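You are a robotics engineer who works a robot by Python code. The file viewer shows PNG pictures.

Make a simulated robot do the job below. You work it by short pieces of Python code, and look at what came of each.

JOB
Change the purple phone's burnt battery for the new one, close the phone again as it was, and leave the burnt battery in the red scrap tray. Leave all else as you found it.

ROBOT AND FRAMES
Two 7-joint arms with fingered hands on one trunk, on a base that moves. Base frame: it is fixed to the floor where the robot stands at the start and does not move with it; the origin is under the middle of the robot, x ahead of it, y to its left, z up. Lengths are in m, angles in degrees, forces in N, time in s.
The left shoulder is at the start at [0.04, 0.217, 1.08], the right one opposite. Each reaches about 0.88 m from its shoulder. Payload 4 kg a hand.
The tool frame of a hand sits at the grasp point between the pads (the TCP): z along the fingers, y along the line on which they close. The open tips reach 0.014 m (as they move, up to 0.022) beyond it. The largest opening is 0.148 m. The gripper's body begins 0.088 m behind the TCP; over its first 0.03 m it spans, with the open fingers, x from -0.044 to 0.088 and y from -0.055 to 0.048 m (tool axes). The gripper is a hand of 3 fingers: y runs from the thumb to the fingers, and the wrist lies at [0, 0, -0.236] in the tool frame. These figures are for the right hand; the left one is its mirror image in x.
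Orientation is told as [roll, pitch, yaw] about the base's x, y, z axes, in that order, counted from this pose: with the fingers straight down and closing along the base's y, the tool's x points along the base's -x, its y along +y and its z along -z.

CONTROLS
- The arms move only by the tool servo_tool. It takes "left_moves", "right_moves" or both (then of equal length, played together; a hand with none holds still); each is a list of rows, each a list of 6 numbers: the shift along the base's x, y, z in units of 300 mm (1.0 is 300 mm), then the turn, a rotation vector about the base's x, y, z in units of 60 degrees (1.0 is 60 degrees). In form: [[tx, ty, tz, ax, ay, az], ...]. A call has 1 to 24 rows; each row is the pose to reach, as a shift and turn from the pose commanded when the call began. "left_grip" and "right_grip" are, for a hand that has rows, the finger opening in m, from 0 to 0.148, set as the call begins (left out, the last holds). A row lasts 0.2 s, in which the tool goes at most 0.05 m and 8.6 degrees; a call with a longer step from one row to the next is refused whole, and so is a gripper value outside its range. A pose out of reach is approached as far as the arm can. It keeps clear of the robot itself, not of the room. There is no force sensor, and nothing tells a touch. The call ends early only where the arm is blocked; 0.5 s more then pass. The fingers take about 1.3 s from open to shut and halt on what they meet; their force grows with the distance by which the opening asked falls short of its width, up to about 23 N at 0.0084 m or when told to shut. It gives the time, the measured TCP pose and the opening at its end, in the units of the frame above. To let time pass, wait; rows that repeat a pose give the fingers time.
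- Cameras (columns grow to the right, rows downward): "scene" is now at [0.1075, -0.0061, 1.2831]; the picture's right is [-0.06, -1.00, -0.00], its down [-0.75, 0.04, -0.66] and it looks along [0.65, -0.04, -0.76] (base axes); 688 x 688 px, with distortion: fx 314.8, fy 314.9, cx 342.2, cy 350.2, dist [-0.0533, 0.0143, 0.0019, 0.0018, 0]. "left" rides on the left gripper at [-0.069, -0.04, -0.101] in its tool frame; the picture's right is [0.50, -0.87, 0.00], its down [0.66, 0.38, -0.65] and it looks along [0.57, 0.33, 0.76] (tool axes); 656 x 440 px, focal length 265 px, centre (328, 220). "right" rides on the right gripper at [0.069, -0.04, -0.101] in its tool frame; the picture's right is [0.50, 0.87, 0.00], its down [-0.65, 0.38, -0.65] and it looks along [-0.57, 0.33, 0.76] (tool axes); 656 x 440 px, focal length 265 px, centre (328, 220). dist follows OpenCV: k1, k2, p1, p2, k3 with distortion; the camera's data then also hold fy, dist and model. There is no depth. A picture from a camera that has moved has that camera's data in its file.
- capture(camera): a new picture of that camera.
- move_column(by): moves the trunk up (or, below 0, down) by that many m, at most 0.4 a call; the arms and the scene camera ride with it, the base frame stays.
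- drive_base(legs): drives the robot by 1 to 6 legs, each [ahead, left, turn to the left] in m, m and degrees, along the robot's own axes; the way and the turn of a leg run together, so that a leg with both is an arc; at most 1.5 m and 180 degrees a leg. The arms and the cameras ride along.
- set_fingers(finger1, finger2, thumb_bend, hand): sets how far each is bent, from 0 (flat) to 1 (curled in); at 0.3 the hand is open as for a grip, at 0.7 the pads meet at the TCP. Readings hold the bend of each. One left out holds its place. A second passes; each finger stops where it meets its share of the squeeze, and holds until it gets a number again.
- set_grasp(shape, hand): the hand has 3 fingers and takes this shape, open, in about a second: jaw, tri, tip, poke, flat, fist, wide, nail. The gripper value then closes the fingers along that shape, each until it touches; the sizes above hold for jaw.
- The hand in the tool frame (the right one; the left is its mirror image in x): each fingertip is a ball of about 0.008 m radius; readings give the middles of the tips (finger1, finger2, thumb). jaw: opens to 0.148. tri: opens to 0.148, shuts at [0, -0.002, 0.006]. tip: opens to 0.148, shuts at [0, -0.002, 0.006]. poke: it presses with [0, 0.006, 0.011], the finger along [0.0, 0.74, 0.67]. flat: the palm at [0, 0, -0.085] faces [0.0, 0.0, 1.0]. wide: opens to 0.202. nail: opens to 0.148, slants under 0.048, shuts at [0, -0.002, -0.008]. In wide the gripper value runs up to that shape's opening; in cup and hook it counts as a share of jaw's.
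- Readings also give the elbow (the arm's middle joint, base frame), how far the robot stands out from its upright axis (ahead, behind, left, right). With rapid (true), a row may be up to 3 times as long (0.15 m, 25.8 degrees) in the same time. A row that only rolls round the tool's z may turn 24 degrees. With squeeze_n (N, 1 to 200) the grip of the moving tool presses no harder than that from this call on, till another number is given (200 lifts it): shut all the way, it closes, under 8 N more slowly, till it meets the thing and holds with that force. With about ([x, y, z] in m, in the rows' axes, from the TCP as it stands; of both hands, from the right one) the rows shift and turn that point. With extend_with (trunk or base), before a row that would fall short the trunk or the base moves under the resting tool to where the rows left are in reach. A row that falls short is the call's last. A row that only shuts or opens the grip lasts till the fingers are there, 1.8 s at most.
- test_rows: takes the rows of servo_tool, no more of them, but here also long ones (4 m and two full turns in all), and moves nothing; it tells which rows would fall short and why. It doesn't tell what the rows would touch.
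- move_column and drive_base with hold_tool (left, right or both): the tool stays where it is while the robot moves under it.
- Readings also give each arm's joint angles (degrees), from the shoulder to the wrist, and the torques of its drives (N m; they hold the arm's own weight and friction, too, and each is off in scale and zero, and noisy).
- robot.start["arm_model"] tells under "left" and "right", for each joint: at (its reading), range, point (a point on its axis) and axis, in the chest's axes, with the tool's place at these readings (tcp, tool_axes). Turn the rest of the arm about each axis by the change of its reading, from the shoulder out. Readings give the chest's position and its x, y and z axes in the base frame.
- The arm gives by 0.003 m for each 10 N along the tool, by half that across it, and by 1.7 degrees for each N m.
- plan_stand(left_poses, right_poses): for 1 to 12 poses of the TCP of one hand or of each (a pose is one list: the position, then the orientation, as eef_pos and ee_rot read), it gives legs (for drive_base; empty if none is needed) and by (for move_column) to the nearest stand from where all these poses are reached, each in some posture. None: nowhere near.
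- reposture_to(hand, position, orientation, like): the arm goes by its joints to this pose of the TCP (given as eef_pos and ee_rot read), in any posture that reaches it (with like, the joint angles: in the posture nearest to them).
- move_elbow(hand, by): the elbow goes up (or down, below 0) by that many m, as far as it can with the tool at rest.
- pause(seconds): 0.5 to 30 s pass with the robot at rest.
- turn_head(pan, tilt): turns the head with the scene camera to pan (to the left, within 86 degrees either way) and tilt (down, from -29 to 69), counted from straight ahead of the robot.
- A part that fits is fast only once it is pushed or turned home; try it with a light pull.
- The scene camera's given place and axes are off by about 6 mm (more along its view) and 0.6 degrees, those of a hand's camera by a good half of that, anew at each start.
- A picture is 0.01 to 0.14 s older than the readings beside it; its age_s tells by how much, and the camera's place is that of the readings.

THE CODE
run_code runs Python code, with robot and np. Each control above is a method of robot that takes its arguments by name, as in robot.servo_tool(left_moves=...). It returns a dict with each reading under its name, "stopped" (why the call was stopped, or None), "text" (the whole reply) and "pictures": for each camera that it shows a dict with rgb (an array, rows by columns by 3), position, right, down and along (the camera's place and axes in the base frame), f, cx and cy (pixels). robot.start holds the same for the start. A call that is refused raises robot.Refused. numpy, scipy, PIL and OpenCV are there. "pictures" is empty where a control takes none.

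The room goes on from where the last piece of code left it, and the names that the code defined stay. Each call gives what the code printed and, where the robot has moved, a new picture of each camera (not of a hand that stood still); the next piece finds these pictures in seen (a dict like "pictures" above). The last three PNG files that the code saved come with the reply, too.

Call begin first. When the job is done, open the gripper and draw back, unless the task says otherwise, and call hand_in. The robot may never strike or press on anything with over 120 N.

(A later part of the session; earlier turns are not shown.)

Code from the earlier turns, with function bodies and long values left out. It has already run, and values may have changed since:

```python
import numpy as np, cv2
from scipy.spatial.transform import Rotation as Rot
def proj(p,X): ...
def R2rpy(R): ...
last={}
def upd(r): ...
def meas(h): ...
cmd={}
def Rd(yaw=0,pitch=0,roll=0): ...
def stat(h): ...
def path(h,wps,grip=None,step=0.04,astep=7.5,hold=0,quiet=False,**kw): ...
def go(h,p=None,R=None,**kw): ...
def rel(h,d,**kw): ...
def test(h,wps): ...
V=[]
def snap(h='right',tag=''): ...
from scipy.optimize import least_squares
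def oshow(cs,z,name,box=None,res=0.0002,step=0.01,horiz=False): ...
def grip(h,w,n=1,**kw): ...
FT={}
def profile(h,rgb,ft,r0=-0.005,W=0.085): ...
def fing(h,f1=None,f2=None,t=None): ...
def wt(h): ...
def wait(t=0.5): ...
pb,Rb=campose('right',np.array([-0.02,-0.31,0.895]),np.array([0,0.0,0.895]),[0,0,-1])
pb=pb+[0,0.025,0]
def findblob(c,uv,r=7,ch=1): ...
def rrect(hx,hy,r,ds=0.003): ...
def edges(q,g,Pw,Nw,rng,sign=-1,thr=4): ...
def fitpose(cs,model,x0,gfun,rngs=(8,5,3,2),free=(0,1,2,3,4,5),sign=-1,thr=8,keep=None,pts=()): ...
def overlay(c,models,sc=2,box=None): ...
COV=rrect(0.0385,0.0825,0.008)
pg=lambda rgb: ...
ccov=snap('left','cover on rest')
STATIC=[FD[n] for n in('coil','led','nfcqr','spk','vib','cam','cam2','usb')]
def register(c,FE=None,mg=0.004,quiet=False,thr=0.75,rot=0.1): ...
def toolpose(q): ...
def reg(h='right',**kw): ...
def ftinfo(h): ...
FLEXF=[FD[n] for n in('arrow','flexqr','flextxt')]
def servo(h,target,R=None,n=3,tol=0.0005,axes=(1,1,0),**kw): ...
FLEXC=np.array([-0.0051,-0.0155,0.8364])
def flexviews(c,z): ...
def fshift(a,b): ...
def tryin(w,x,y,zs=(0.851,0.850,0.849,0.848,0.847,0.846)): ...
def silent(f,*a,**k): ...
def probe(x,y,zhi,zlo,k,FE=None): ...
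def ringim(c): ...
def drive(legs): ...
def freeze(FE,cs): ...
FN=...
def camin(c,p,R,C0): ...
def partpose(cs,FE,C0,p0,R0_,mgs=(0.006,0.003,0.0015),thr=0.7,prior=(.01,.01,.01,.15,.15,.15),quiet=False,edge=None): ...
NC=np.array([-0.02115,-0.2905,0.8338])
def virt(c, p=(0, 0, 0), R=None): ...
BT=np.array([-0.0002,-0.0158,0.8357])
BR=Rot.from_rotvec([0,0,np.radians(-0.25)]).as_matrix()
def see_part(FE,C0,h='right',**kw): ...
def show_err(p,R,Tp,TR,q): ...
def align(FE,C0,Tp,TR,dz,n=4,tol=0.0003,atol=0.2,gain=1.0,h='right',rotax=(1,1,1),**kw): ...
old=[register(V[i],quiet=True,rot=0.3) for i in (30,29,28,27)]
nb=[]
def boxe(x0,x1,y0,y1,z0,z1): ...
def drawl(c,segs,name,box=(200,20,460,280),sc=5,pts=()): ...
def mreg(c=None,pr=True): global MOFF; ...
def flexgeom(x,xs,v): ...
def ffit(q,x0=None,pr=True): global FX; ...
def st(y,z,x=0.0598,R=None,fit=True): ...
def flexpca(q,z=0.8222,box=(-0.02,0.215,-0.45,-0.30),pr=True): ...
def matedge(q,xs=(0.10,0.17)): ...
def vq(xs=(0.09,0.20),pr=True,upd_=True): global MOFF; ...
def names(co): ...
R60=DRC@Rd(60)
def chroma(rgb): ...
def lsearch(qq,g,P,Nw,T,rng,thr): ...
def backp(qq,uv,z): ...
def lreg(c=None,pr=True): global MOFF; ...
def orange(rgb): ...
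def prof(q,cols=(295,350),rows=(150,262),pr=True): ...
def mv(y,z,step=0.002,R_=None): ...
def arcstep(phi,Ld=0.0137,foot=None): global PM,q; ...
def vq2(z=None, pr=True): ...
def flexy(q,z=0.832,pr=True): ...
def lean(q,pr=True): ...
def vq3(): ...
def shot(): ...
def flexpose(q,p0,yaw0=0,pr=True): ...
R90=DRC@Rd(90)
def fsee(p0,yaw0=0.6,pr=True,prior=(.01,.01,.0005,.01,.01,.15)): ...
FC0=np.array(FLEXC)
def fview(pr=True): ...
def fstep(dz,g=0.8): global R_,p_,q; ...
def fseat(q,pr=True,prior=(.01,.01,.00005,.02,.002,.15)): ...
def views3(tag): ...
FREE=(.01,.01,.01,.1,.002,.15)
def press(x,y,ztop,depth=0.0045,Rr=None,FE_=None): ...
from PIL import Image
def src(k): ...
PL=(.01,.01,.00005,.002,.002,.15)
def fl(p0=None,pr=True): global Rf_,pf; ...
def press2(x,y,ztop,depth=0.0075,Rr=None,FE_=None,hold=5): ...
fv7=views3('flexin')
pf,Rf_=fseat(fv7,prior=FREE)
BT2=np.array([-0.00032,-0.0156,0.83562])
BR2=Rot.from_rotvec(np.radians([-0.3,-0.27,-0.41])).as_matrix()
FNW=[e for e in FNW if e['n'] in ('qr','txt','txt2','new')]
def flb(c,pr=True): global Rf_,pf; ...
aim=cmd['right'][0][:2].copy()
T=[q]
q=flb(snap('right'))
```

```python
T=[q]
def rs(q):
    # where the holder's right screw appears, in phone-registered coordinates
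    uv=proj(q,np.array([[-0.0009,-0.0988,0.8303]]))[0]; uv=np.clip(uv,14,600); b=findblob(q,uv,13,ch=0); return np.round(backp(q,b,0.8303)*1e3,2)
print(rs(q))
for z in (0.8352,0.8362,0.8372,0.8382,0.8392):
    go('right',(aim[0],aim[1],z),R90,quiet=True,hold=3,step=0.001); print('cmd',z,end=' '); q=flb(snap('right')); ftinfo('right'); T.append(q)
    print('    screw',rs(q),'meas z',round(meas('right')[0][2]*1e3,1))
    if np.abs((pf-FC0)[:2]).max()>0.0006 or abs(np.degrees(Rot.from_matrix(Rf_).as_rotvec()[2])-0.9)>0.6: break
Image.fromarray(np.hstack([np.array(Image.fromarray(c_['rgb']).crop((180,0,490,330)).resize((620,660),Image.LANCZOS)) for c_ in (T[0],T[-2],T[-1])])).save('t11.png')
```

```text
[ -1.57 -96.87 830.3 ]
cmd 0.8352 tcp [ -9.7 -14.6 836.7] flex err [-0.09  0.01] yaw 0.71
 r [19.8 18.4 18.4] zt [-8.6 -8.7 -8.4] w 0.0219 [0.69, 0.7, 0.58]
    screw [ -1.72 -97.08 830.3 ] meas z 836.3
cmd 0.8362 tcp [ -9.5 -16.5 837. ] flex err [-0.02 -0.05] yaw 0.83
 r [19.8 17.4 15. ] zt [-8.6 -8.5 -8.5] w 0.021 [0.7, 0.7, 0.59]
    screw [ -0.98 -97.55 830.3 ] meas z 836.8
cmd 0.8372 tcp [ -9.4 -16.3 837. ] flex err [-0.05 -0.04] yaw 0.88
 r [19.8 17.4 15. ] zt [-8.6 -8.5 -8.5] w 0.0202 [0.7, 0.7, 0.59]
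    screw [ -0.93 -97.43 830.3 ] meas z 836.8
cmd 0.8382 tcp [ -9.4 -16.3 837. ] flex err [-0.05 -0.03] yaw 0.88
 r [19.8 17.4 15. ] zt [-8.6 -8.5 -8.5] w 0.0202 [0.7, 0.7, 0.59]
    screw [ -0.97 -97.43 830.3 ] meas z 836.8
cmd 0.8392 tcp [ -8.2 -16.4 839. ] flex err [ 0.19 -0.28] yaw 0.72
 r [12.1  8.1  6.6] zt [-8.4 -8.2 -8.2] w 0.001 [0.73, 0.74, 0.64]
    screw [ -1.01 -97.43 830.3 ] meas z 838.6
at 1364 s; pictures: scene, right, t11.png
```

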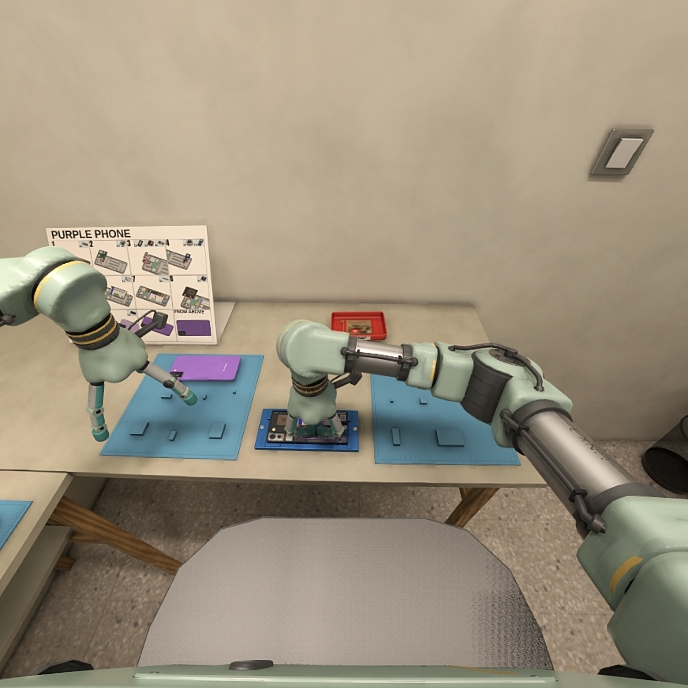

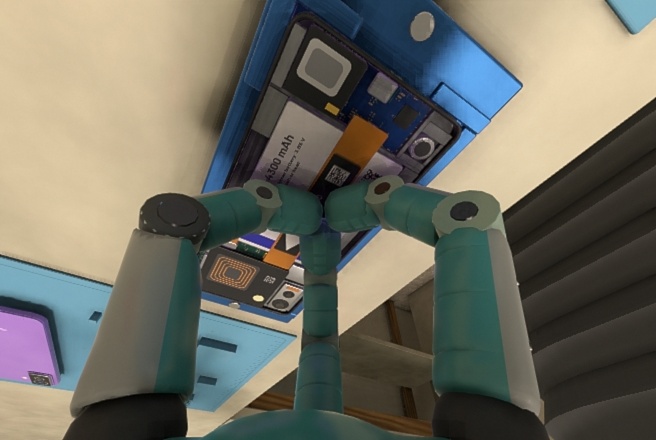

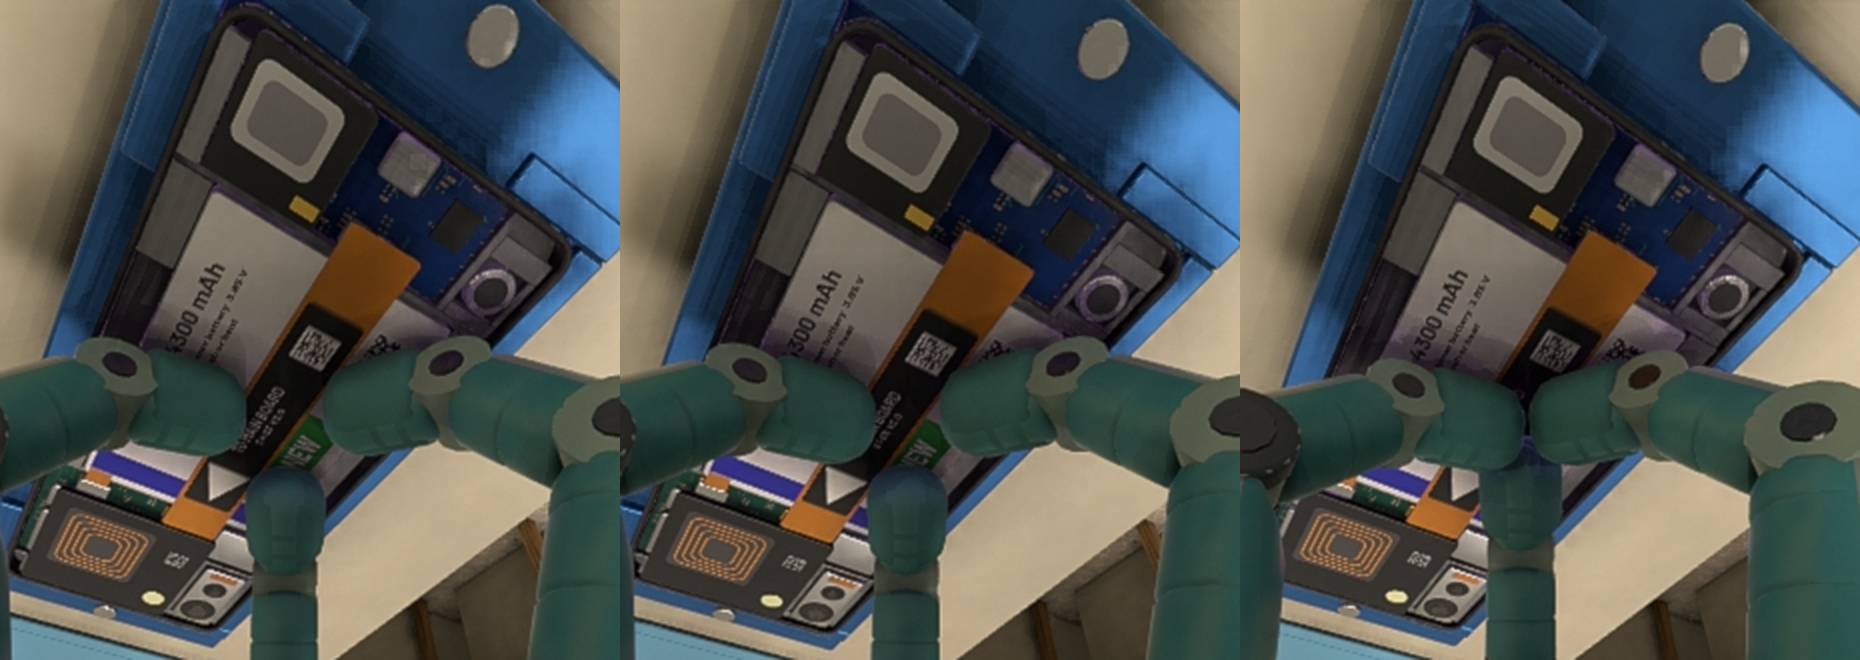

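```python
rel('right',(0,0,0.004),quiet=True,step=0.002); rel('right',(0,0,0.035),quiet=True,step=0.008)
upd(robot.set_grasp(shape='jaw',hand='right')); grip('right',0.148,n=1,squeeze_n=200)
fv8=views3('flexin'); pf,Rf_=fseat(fv8,prior=FREE)
go('right',(-0.005,-0.016,0.875),R60,quiet=True); grip('right',0.002,n=2)
qc=press2(-0.0051,-0.0155,0.8364,depth=0.006,hold=3)
go('right',(-0.005,-0.016,0.88),R60,quiet=True); grip('right',0.148,n=1)
fv9=views3('flexin'); pf,Rf_=fseat(fv9,prior=FREE)
partpose(fv9,FN,NC,BT,BR,mgs=(0.003,0.0015))
oshow([old[3],fv9[2]],0.8364,'t12.png',box=(-0.03,0.02,-0.075,0.045),res=0.0001)
```

```text
flex err mm [ 0.01 -0.12  0.12] deg [-0.04  0.    0.99]
cmd [ -5.1 -15.5 856.6] reg tcp [ -4.4 -14.1 856.9] [-0.2  0.4 60.3] meas [ -3.5 -16.5 856. ]
cmd [ -5.7 -16.6 846.4] reg tcp [ -4.7 -13.4 852.5] [-0.3  0.1 60. ] meas [ -4.1 -15.3 852.2]
 r [6.6 6.5 5.2] zt [5.6 5.5 5.5] w 0.0003 [0.7, 0.71, 0.7]
force est 19 N
flex err mm [ 0.   -0.18  0.05] deg [0.18 0.   0.96]
part mm [ -0.32 -15.66 835.58] deg [-0.36 -0.38 -0.47] ['new', 'new', 'new', 'qr', 'qr', 'qr', 'txt', 'txt', 'txt', 'txt2', 'txt2', 'txt2', 'stripeN', 'stripeN', 'stripeN', 'stripeF', 'stripeF', 'stripeF', 'newR', 'newR', 'newR'] med 0.93
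at 1398 s; pictures: scene, right, t12.png
```

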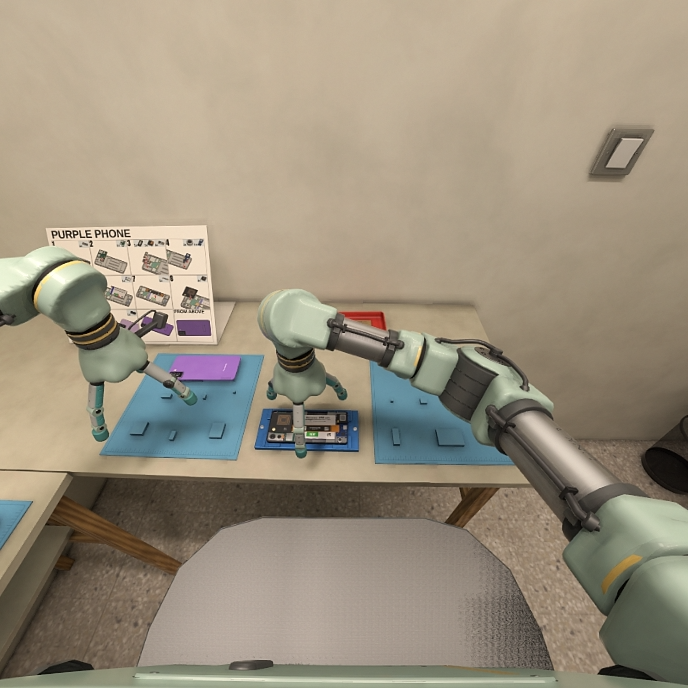

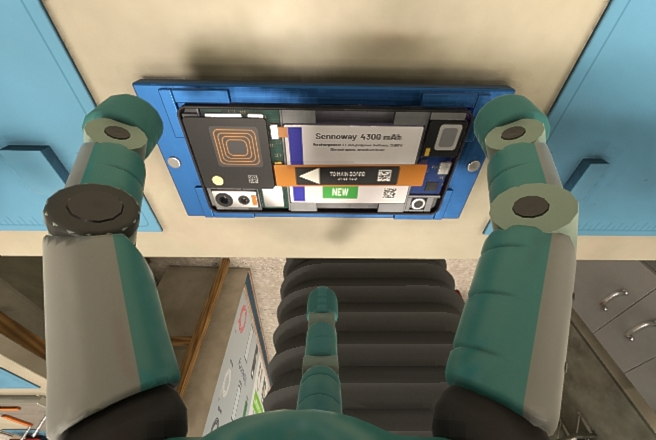

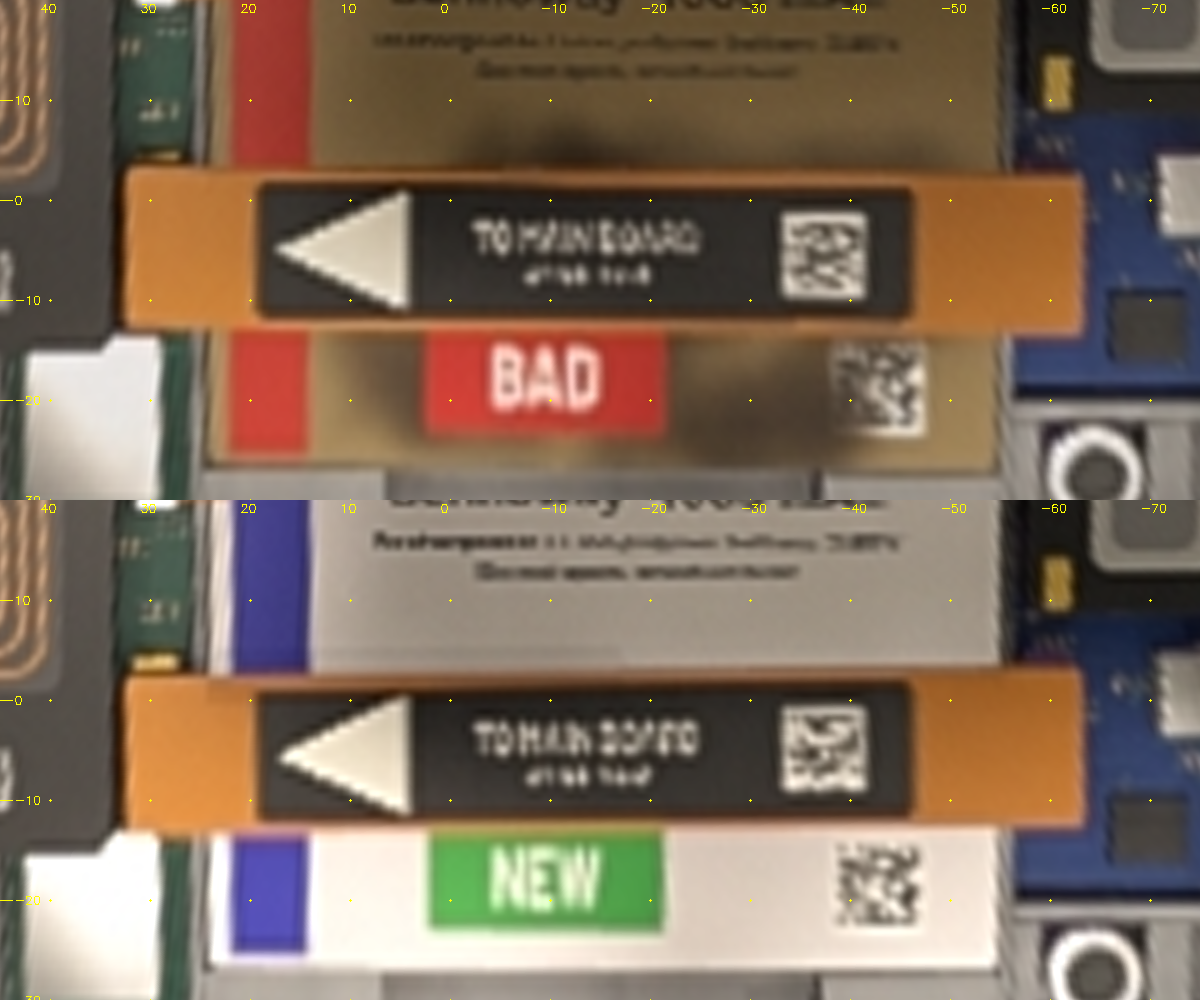

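```python
path('right',[((0.0,-0.05,0.93),Rd(100)),((-0.01,-0.28,0.96),Rd(20))],quiet=True)
print(pb,R2rpy(Rb) if np.shape(Rb)==(3,3) else Rb)
test('left',[((0.14,0.267,0.92),Rd(45)),((0.141,0.267,0.90),Rd(90)),((0.141,0.267,0.845),Rd(90)),((0.141,0.267,0.88),Rd(90)),((-0.022,0,0.88),Rd(90)),((-0.022,0,0.845),Rd(90))])
print(last['left_joint angles'],last['trunk travel left (down, up)'])
Image.fromarray(np.vstack([profile('right',FT[s_,w,'im'][0],FT[s_,w]) for s_,w in(('jaw',0.1),('jaw',0.04))])).save('prof.png')
Image.fromarray(np.hstack([ccov['rgb'],V[25]['rgb']])).save('cc.png')
```

```text
[-0.0116 -0.1574  0.8891] [ 30.0271 -40.9432  44.8895]
every row is in reach
left fingertips at the last pose, as now bent (base frame): [[0.705, -0.042, 0.839], [0.653, -0.173, 0.839], [0.793, -0.153, 0.839]]
[116.0, 61.7, -124.6, 112.0, -109.5, 89.3, -70.8] [-0.368, 0.138]
at 1403 s; pictures: scene, right, prof.png, cc.png
```

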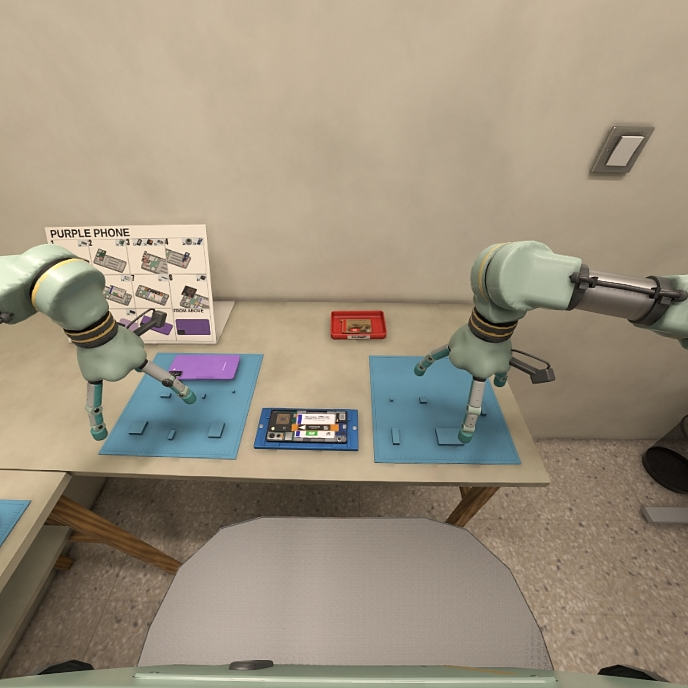

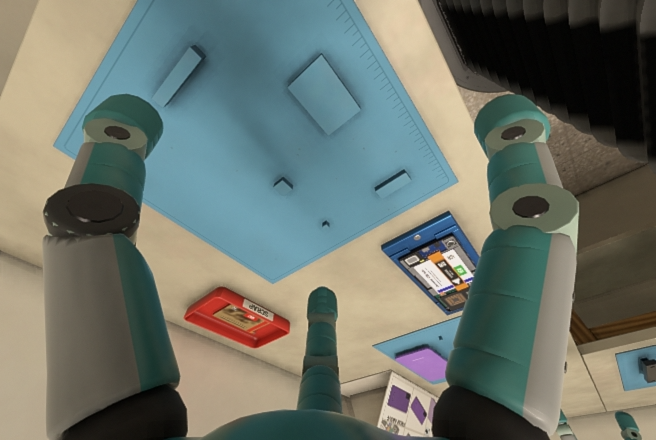

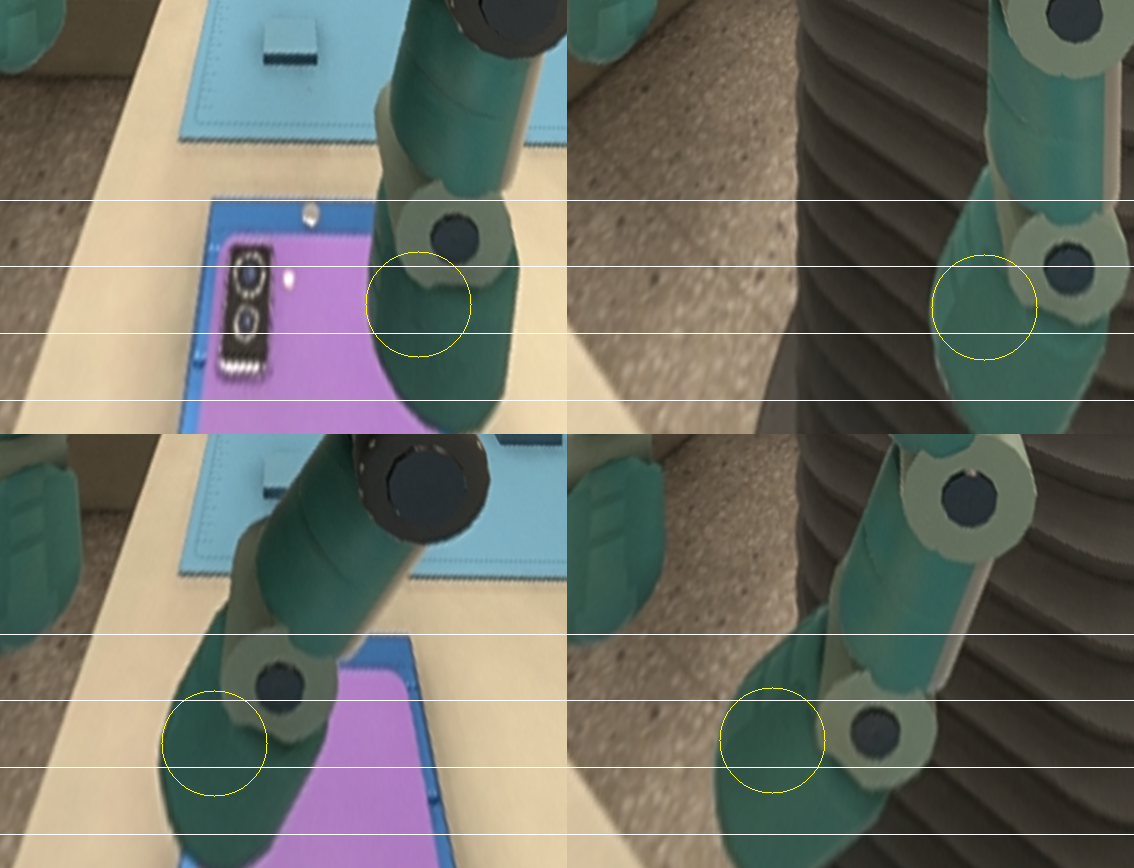

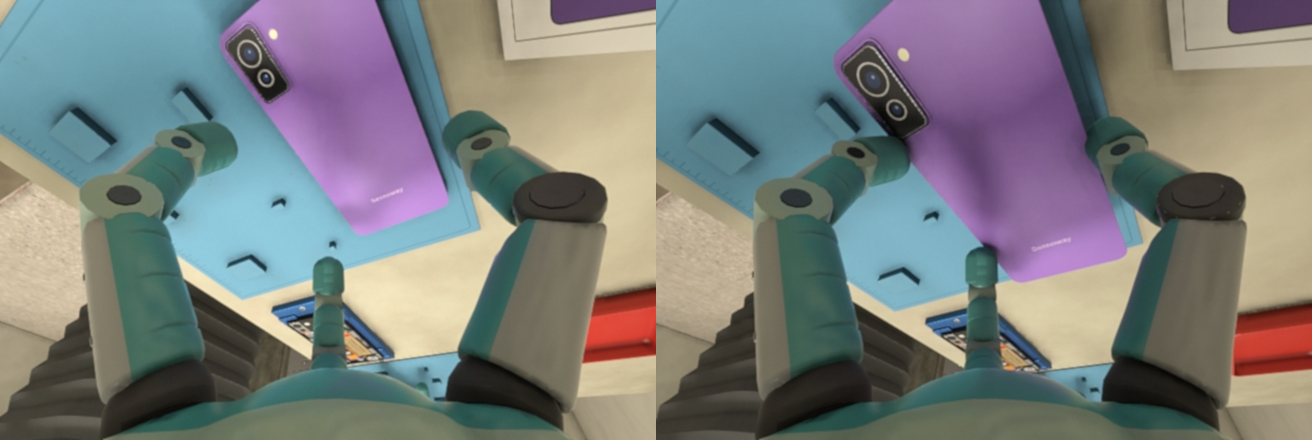

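```python
print([(e['n'],np.round(e['X']*1e3,2).tolist()) for e in STATIC])
path('left',[((-0.02,0.15,0.95),Rd(45)),((-0.022,0.0,0.90),Rd(90))],quiet=True)
fing('left',0.44,0.44,0.36)
LT=[]
for z in (0.885,0.865,0.853):
    go('left',(-0.022,0,z),Rd(90),quiet=True,step=0.01,hold=1); wait(0.5); q=reg('left',rot=0.3); LT.append(q)
print(np.round(wt('left')*1e3,1))
Image.fromarray(np.vstack([cv2.resize(c_['rgb'][:330,100:540],None,fx=2.2,fy=2.2,interpolation=cv2.INTER_CUBIC) for c_ in (LT[0],LT[2])])).save('lt.png')
```

```text
[('coil', [12.76, 51.57, 836.58]), ('led', [-9.97, 68.91, 836.65]), ('nfcqr', [-8.44, 45.91, 836.65]), ('spk', [20.09, -69.82, 836.46]), ('vib', [-27.84, -64.22, 834.16]), ('cam', [-24.9, 55.13, 835.78]), ('cam2', [-24.95, 67.96, 836.07]), ('usb', [-0.05, -73.5, 834.65])]
bend [0.4, 0.41, 0.37] r [63.2 62.3 71.6] z [7.1 7.  5.5] None
cmd [-22.   0. 885.] reg tcp [-23.1   2.3 883.8] [ 0.2  0.1 89.8] meas [-23.8   0.8 884.6]
cmd [-22.   0. 865.] reg tcp [-22.7   3.2 864.8] [ 0.1  0.2 89.8] meas [-22.8   1.3 864.3]
cmd [-22.   0. 853.] reg tcp [-22.4   3.  853.9] [ 0.2  0.1 89.8] meas [-22.4   1.1 854.5]
[[-50.7  50.1 848.1]
 [-51.  -48.1 848.1]
 [ 49.5   1.4 848.1]]
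at 1412 s; pictures: scene, left, lt.png
```

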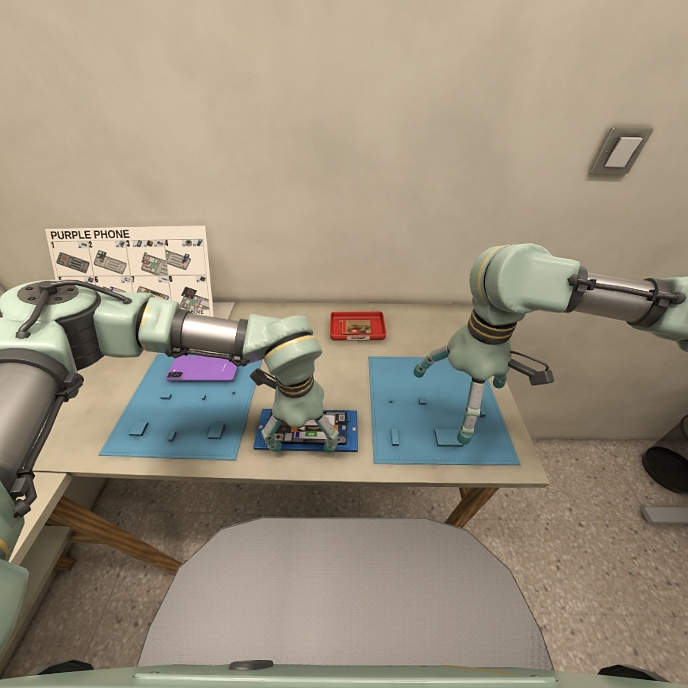

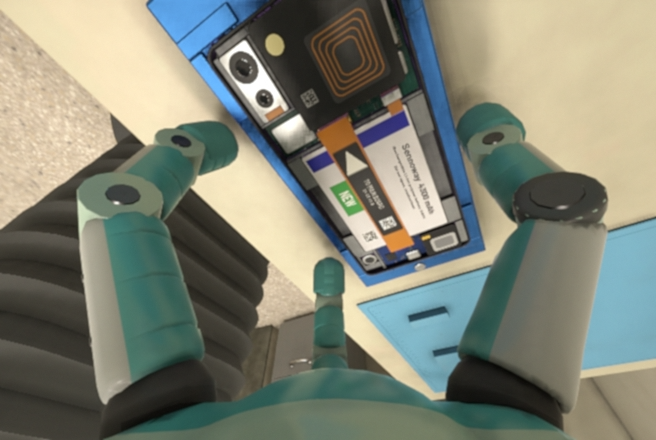

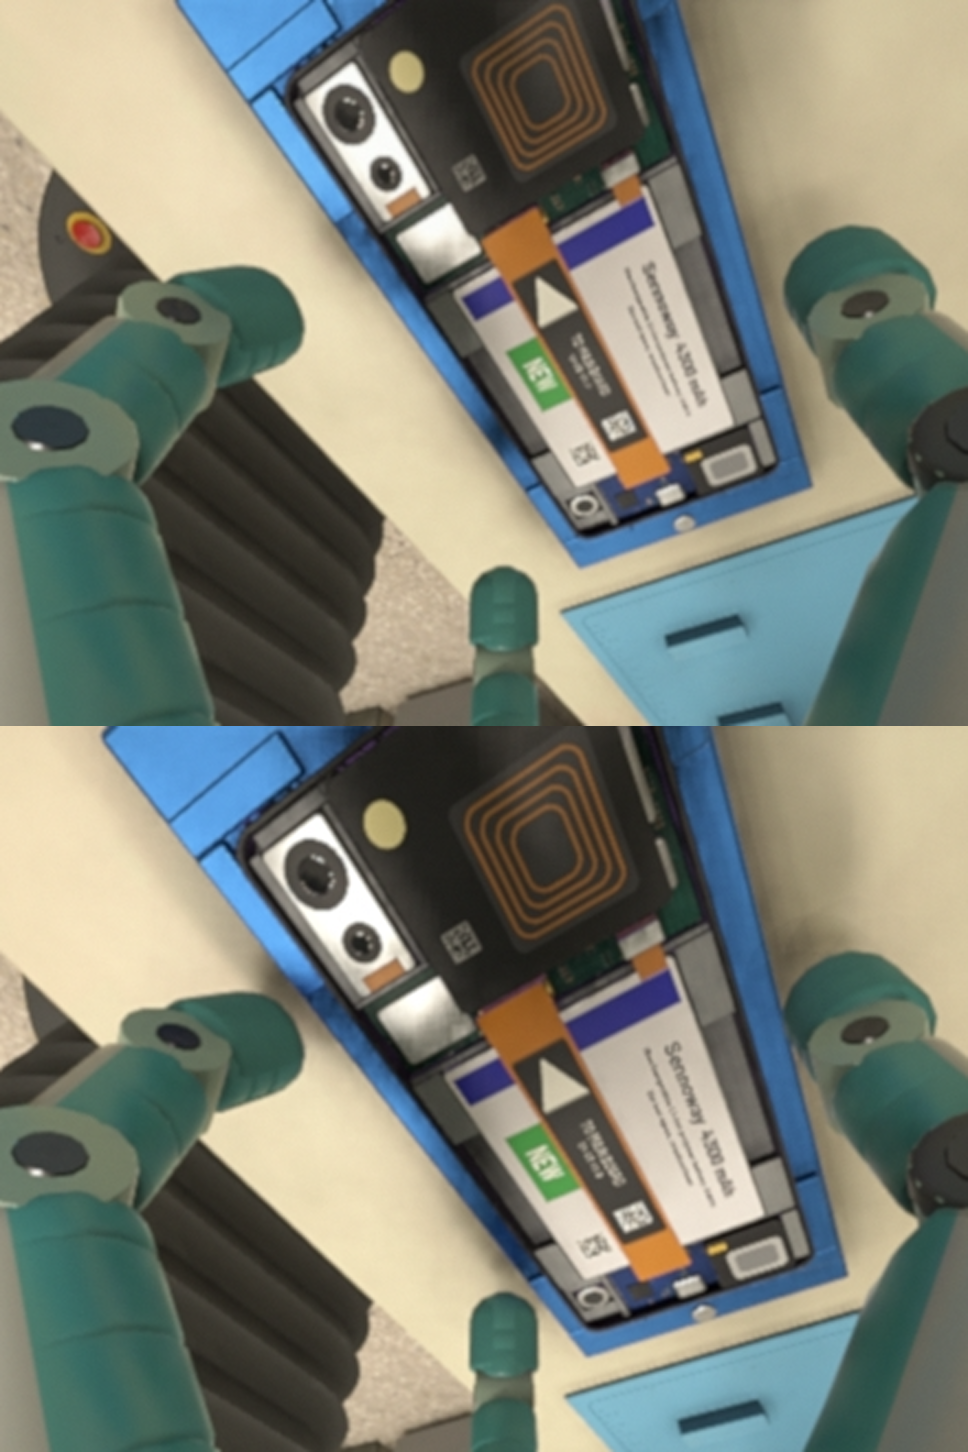

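```python
go('left',(-0.022,-0.002,0.848),Rd(90),quiet=True,step=0.004,hold=1); wait(0.5); q=reg('left',rot=0.3); LT.append(q)
go('left',(-0.022,0,0.90),Rd(90),quiet=True,step=0.012)
CV=[]
go('left',(0.141,0.265,0.90),Rd(90),quiet=True)
for p_,yw in (((0.150,0.262,0.885),30),((0.150,0.265,0.885),150),((0.141,0.265,0.875),90)):
    go('left',p_,Rd(yw),quiet=True); wait(0.5); CV.append(snap('left','cov')); stat('left')
xc=fitpose(CV,COV,[0.163,0.267,0.8355,0,0,0],pg,rngs=(12,8,5,3,2))
Image.fromarray(np.vstack([overlay(c_,[(COV,xc)],sc=2,box=(60,0,600,300)) for c_ in CV])).save('cv.png')
```

```text
cmd [-22.  -2. 848.] reg tcp [-22.    0.2 848.3] [ 0.2  0.2 89.8] meas [-21.2  -1.1 848.3]
left t=1420.5 pos [0.1498 0.2614 0.8852] rpy [-0.  -0.1 29.9] err mm [-0.2 -0.6  0.2] deg [ 0.  -0.1 -0. ] w 0.0961 stopped None
left t=1424.7 pos [0.1503 0.2666 0.884 ] rpy [  0.3  -0.2 150.1] err mm [ 0.3  1.6 -1. ] deg [-0.2  0.3  0.1] w 0.0961 stopped None
left t=1427.1 pos [0.1408 0.266  0.8733] rpy [ 0.2  0.  89.8] err mm [-0.2  1.  -1.7] deg [ 0.   0.2 -0.1] w 0.0961 stopped None
fit mm [161.   268.55 835.72] deg [ 0.28 -0.11  0.66] n 374 med 0.17 inl 348
at 1427 s; pictures: scene, left, cv.png
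```

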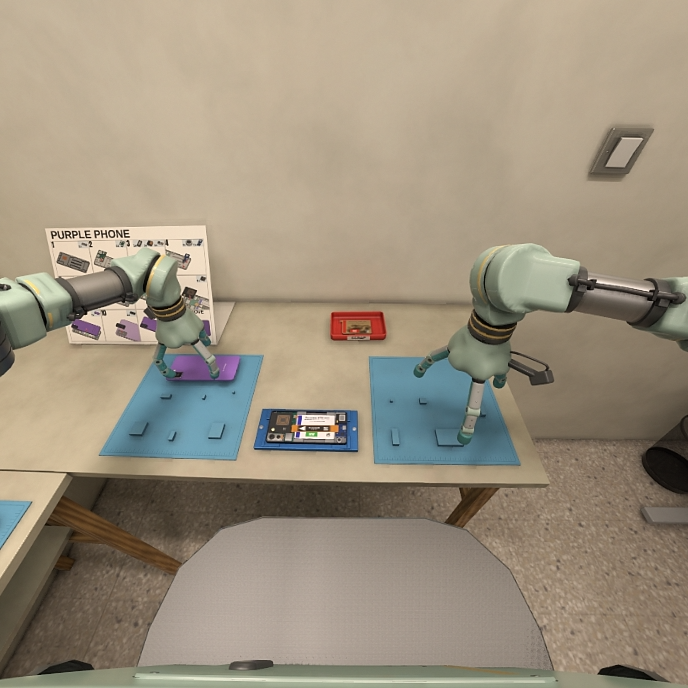

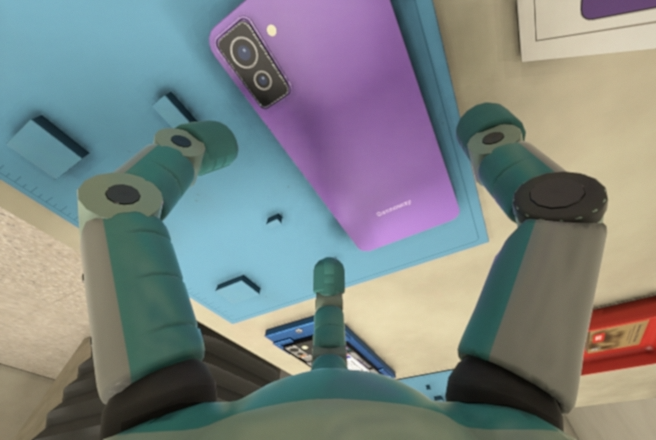

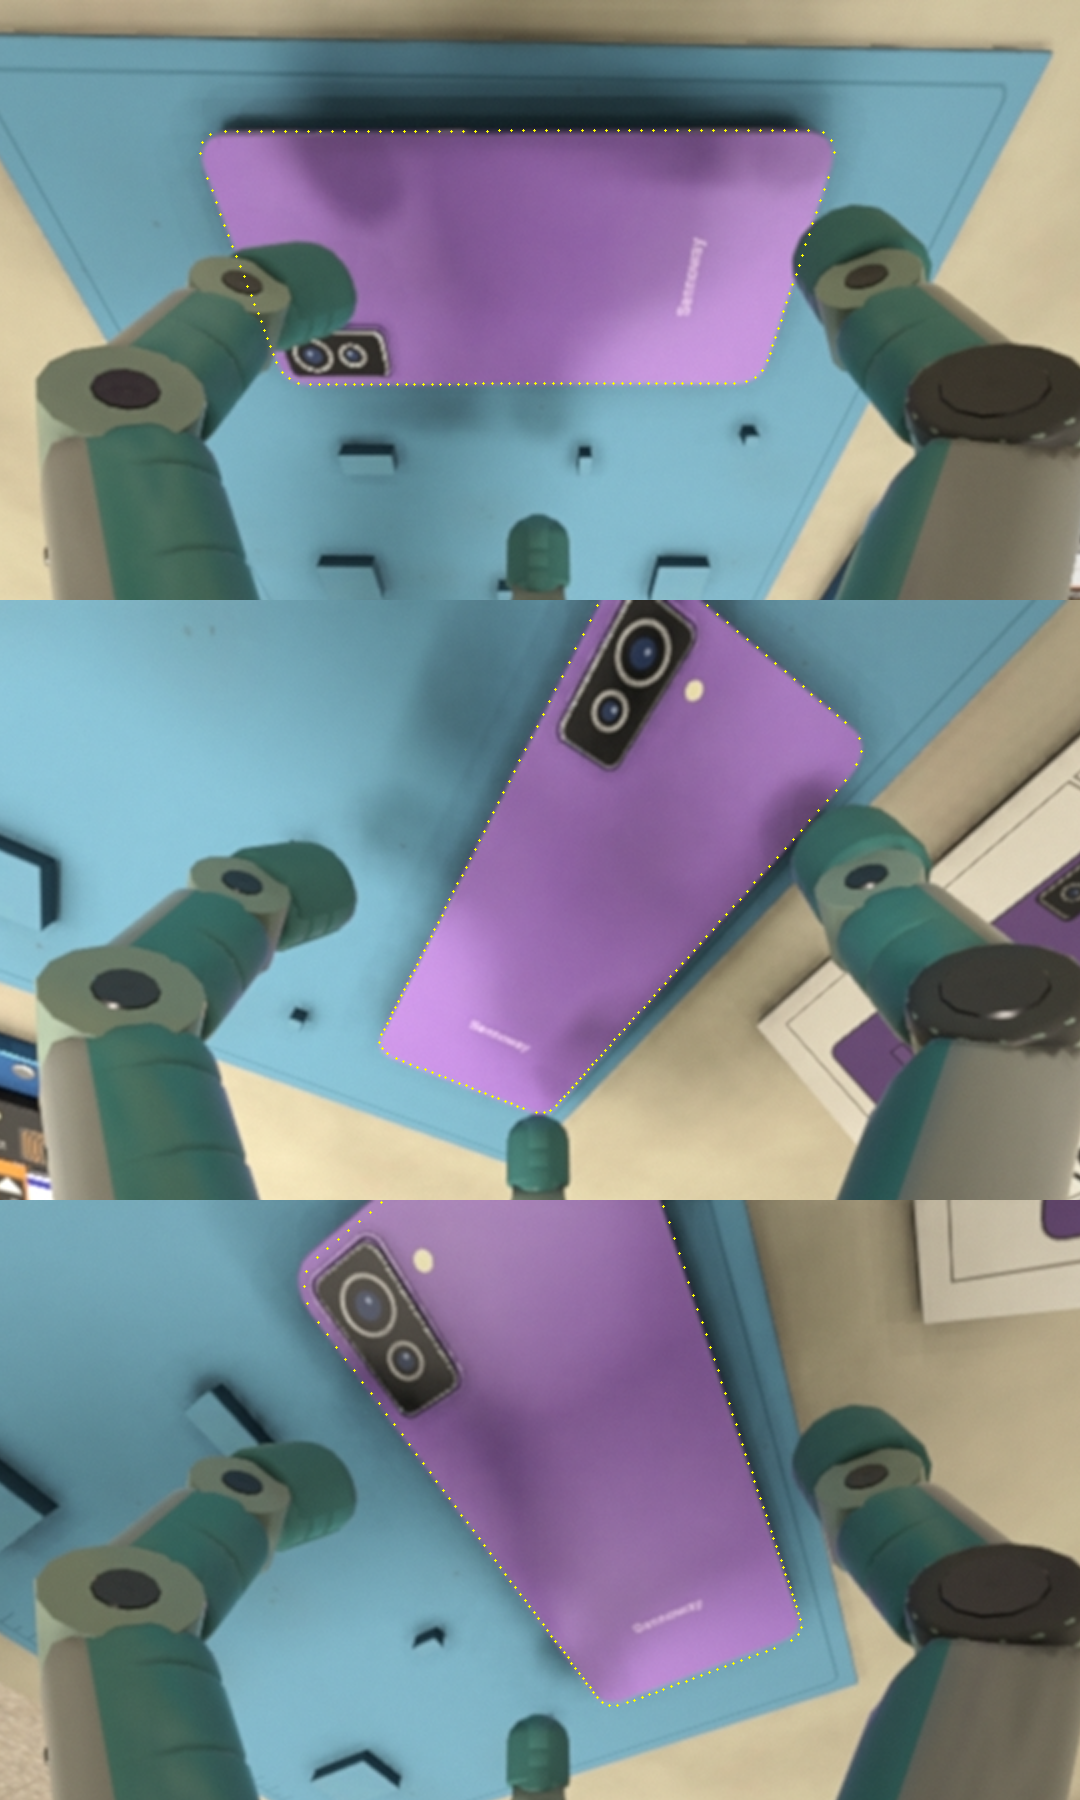

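```python
bl=lambda rgb: np.clip(rgb[...,2].astype(float)-rgb[...,0],0,60)*2
def rimfit(cs,hx=0.0368,hy=0.081,z=0.8362):
    Pm,Nm=rrect(hx,hy,0.0075,ds=0.002); rows=[]
    for q in cs:
        Pw=Pm+[0,0,z]
        for k,uv,nn in edges(q,bl(q['rgb']),Pw,Nm,4,+1,20):
            if (q['position']-Pw[k])@Nm[k]>-0.002: continue
            if max(abs(Nm[k][0]),abs(Nm[k][1]))<0.99: continue
            X=backp(q,uv,z); ang=-((q['position']-Pw[k])@Nm[k])/(q['position'][2]-z)
            rows.append((*Nm[k][:2],*X[:2],ang))
    rows=np.array(rows)
    for n in ((1,0),(-1,0),(0,1),(0,-1)):
        r=rows[(rows[:,0]==n[0])&(rows[:,1]==n[1])]
        if len(r)<5: print(n,'few'); continue
        a=0 if n[0] else 1
        o=least_squares(lambda w:(w[0]+w[1]*r[:,3-a]+w[2]*r[:,4]*n[a]-r[:,2+a])*1e3,[np.median(r[:,2+a]),0,0],loss='cauchy',f_scale=0.15,x_scale=[1e-3,1e-2,1e-3])
        print(n,len(r),'pos %.2f slope deg %.2f dz %.2f'%(o.x[0]*1e3,np.degrees(o.x[1]),o.x[2]*1e3),'ang range',np.round([r[:,4].min(),r[:,4].max()],2),'median pos %.2f'%(np.median(r[:,2+a])*1e3))
rimfit(old+fv9+fv8+fv7+nb)
print('left'); rimfit(LT)
oshow([old[0],fv9[2],LT[3]],0.8362,'rim.png',box=(-0.045,0.045,-0.09,0.09),res=0.00014,step=0.005)
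```

```text
(1, 0) 444 pos 37.05 slope deg 0.49 dz 0.15 ang range [0.52 0.79] median pos 37.13
(-1, 0) 740 pos -36.45 slope deg 0.37 dz 0.16 ang range [0.52 0.85] median pos -36.56
(0, 1) 464 pos 80.61 slope deg -0.57 dz 1.07 ang range [0.55 1.  ] median pos 81.61
(0, -1) 262 pos -80.60 slope deg -0.96 dz 0.80 ang range [0.11 0.56] median pos -80.92
left
(1, 0) 262 pos 36.02 slope deg 0.52 dz 4.09 ang range [0.14 0.17] median pos 36.52
(-1, 0) 296 pos -35.89 slope deg 0.40 dz 1.28 ang range [0.35 0.47] median pos -36.61
(0, 1) 39 pos 80.73 slope deg -1.34 dz 5.71 ang range [0.06 0.09] median pos 81.54
(0, -1) 116 pos -79.34 slope deg -1.45 dz 1.07 ang range [1.01 1.31] median pos -80.49
at 1427 s; pictures: rim.png
```

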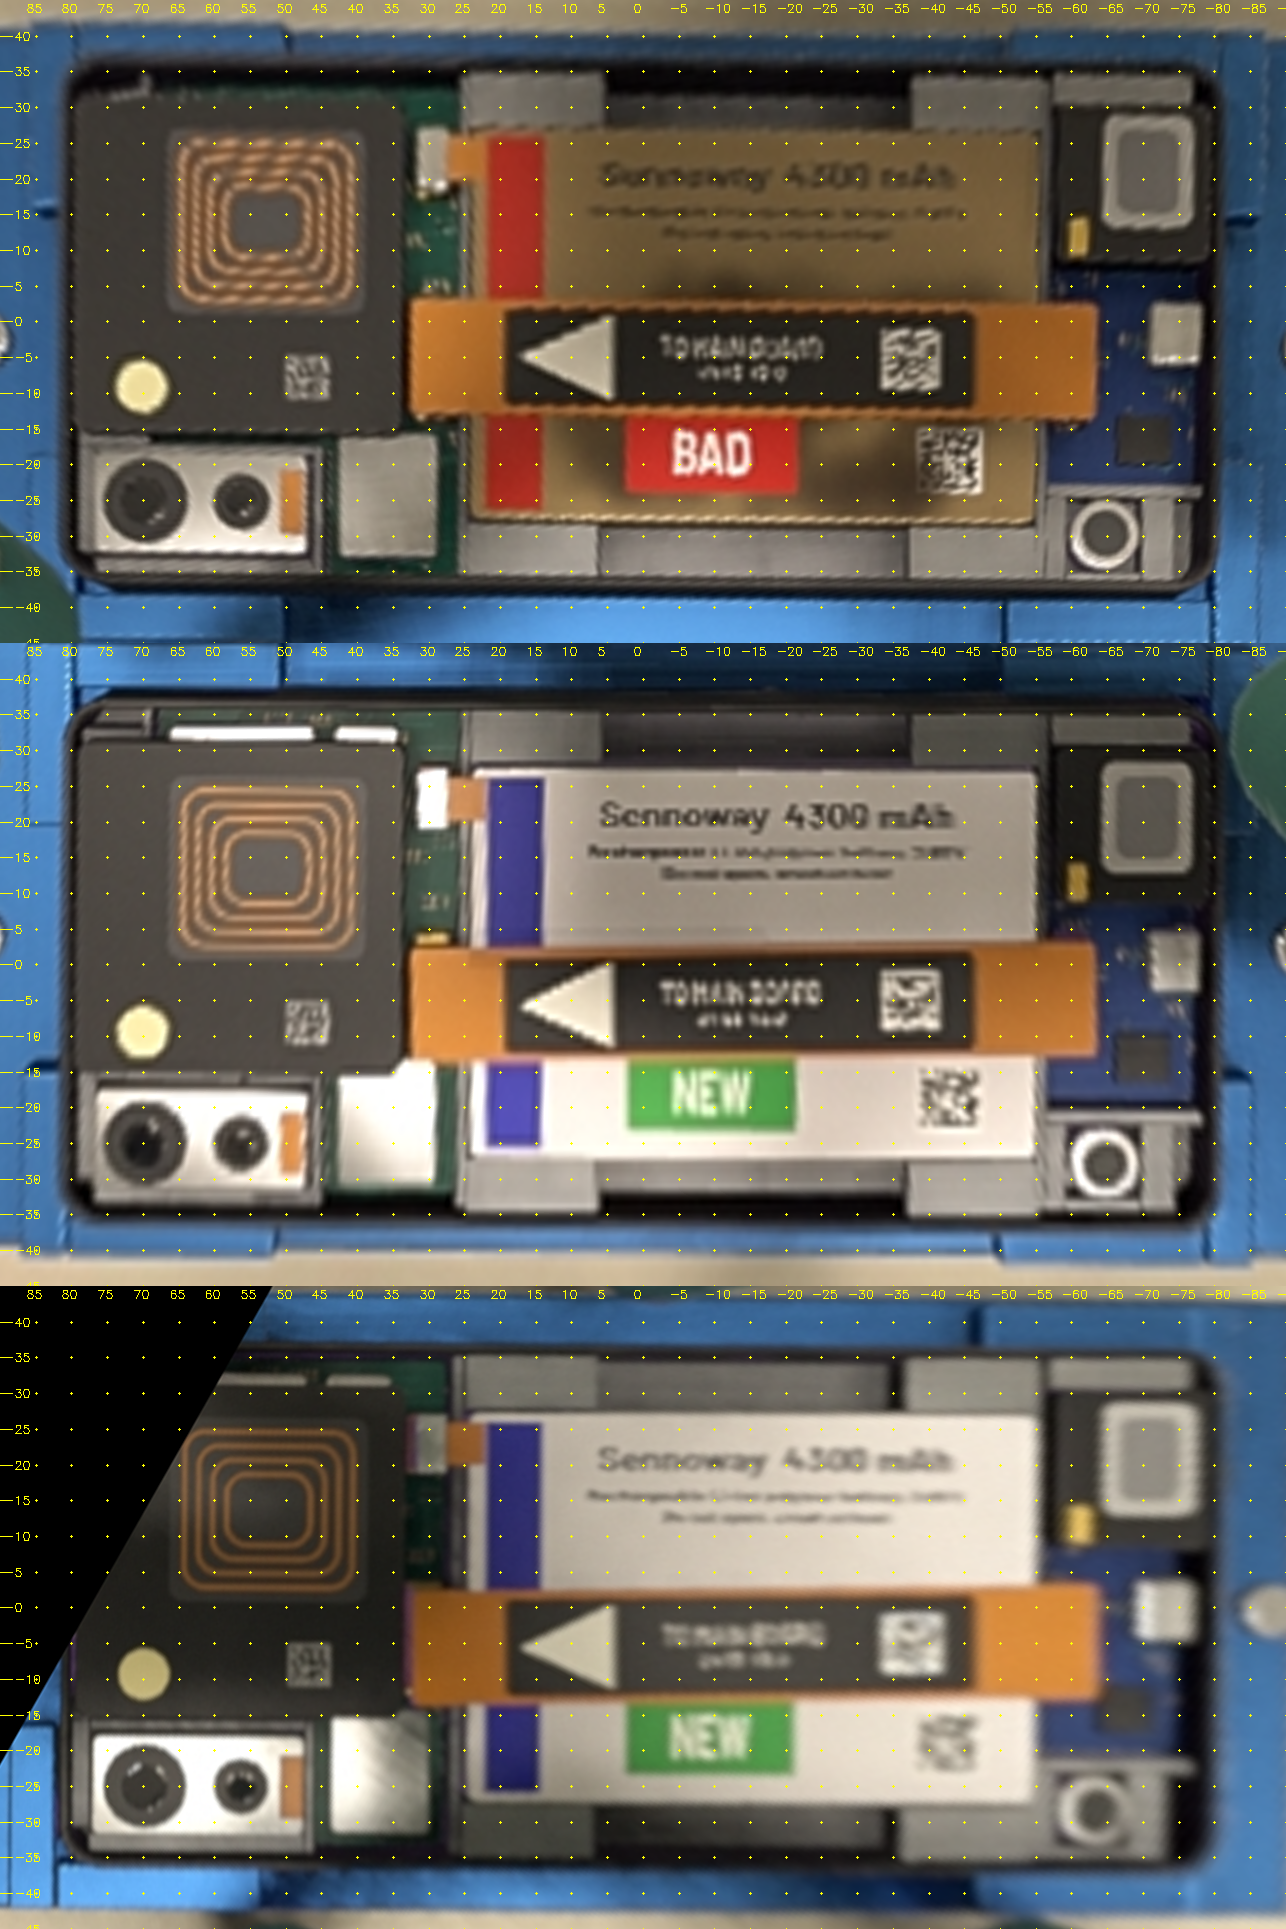

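```python
RL=Rd(90.8)
def covrel(c,x0,pr=True):
    q=virt(c,*cmd['left']); x=fitpose([q],COV,x0,pg,rngs=(6,4,3,2))
    if pr: print('   cover - tcp mm',np.round((x[:3]-cmd['left'][0])*1e3,2),'meas',np.round(meas('left')[0]*1e3,1))
    return x,q
go('left',(0.139,0.2675,0.860),RL,quiet=True,step=0.008,hold=1); x_,q=covrel(snap('left','cov'),xc)
go('left',(x_[0]-0.022,x_[1]-0.0003,0.850),RL,quiet=True,step=0.005,hold=1); x_,q=covrel(snap('left','cov'),x_)
go('left',(x_[0]-0.022,x_[1]-0.0003,x_[2]+0.0073),RL,quiet=True,step=0.003,hold=1); x_,q=covrel(snap('left','cov'),x_)
print(np.round(wt('left')*1e3,1))
Image.fromarray(overlay(q,[(COV,x_)],sc=2,box=(60,0,600,330))).save('cv2.png')
```

```text
fit mm [161.69 268.46 837.21] deg [ 0.62 -0.03  0.74] n 128 med 0.09 inl 128
   cover - tcp mm [ 22.69   0.96 -22.79] meas [139.6 267.3 859.3]
fit mm [162.26 269.12 835.01] deg [ 0.54 -0.06  0.74] n 128 med 0.08 inl 125
   cover - tcp mm [ 22.57   0.96 -14.99] meas [139.8 268.8 850.6]
fit mm [162.95 268.62 834.95] deg [ 0.51 -0.09  0.73] n 129 med 0.11 inl 122
   cover - tcp mm [22.69 -0.2  -7.36] meas [140.1 268.8 843.5]
[[111.1 317.5 836.8]
 [112.2 219.3 837. ]
 [212.  270.2 837.6]]
at 1430 s; pictures: scene, left, cv2.png
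```

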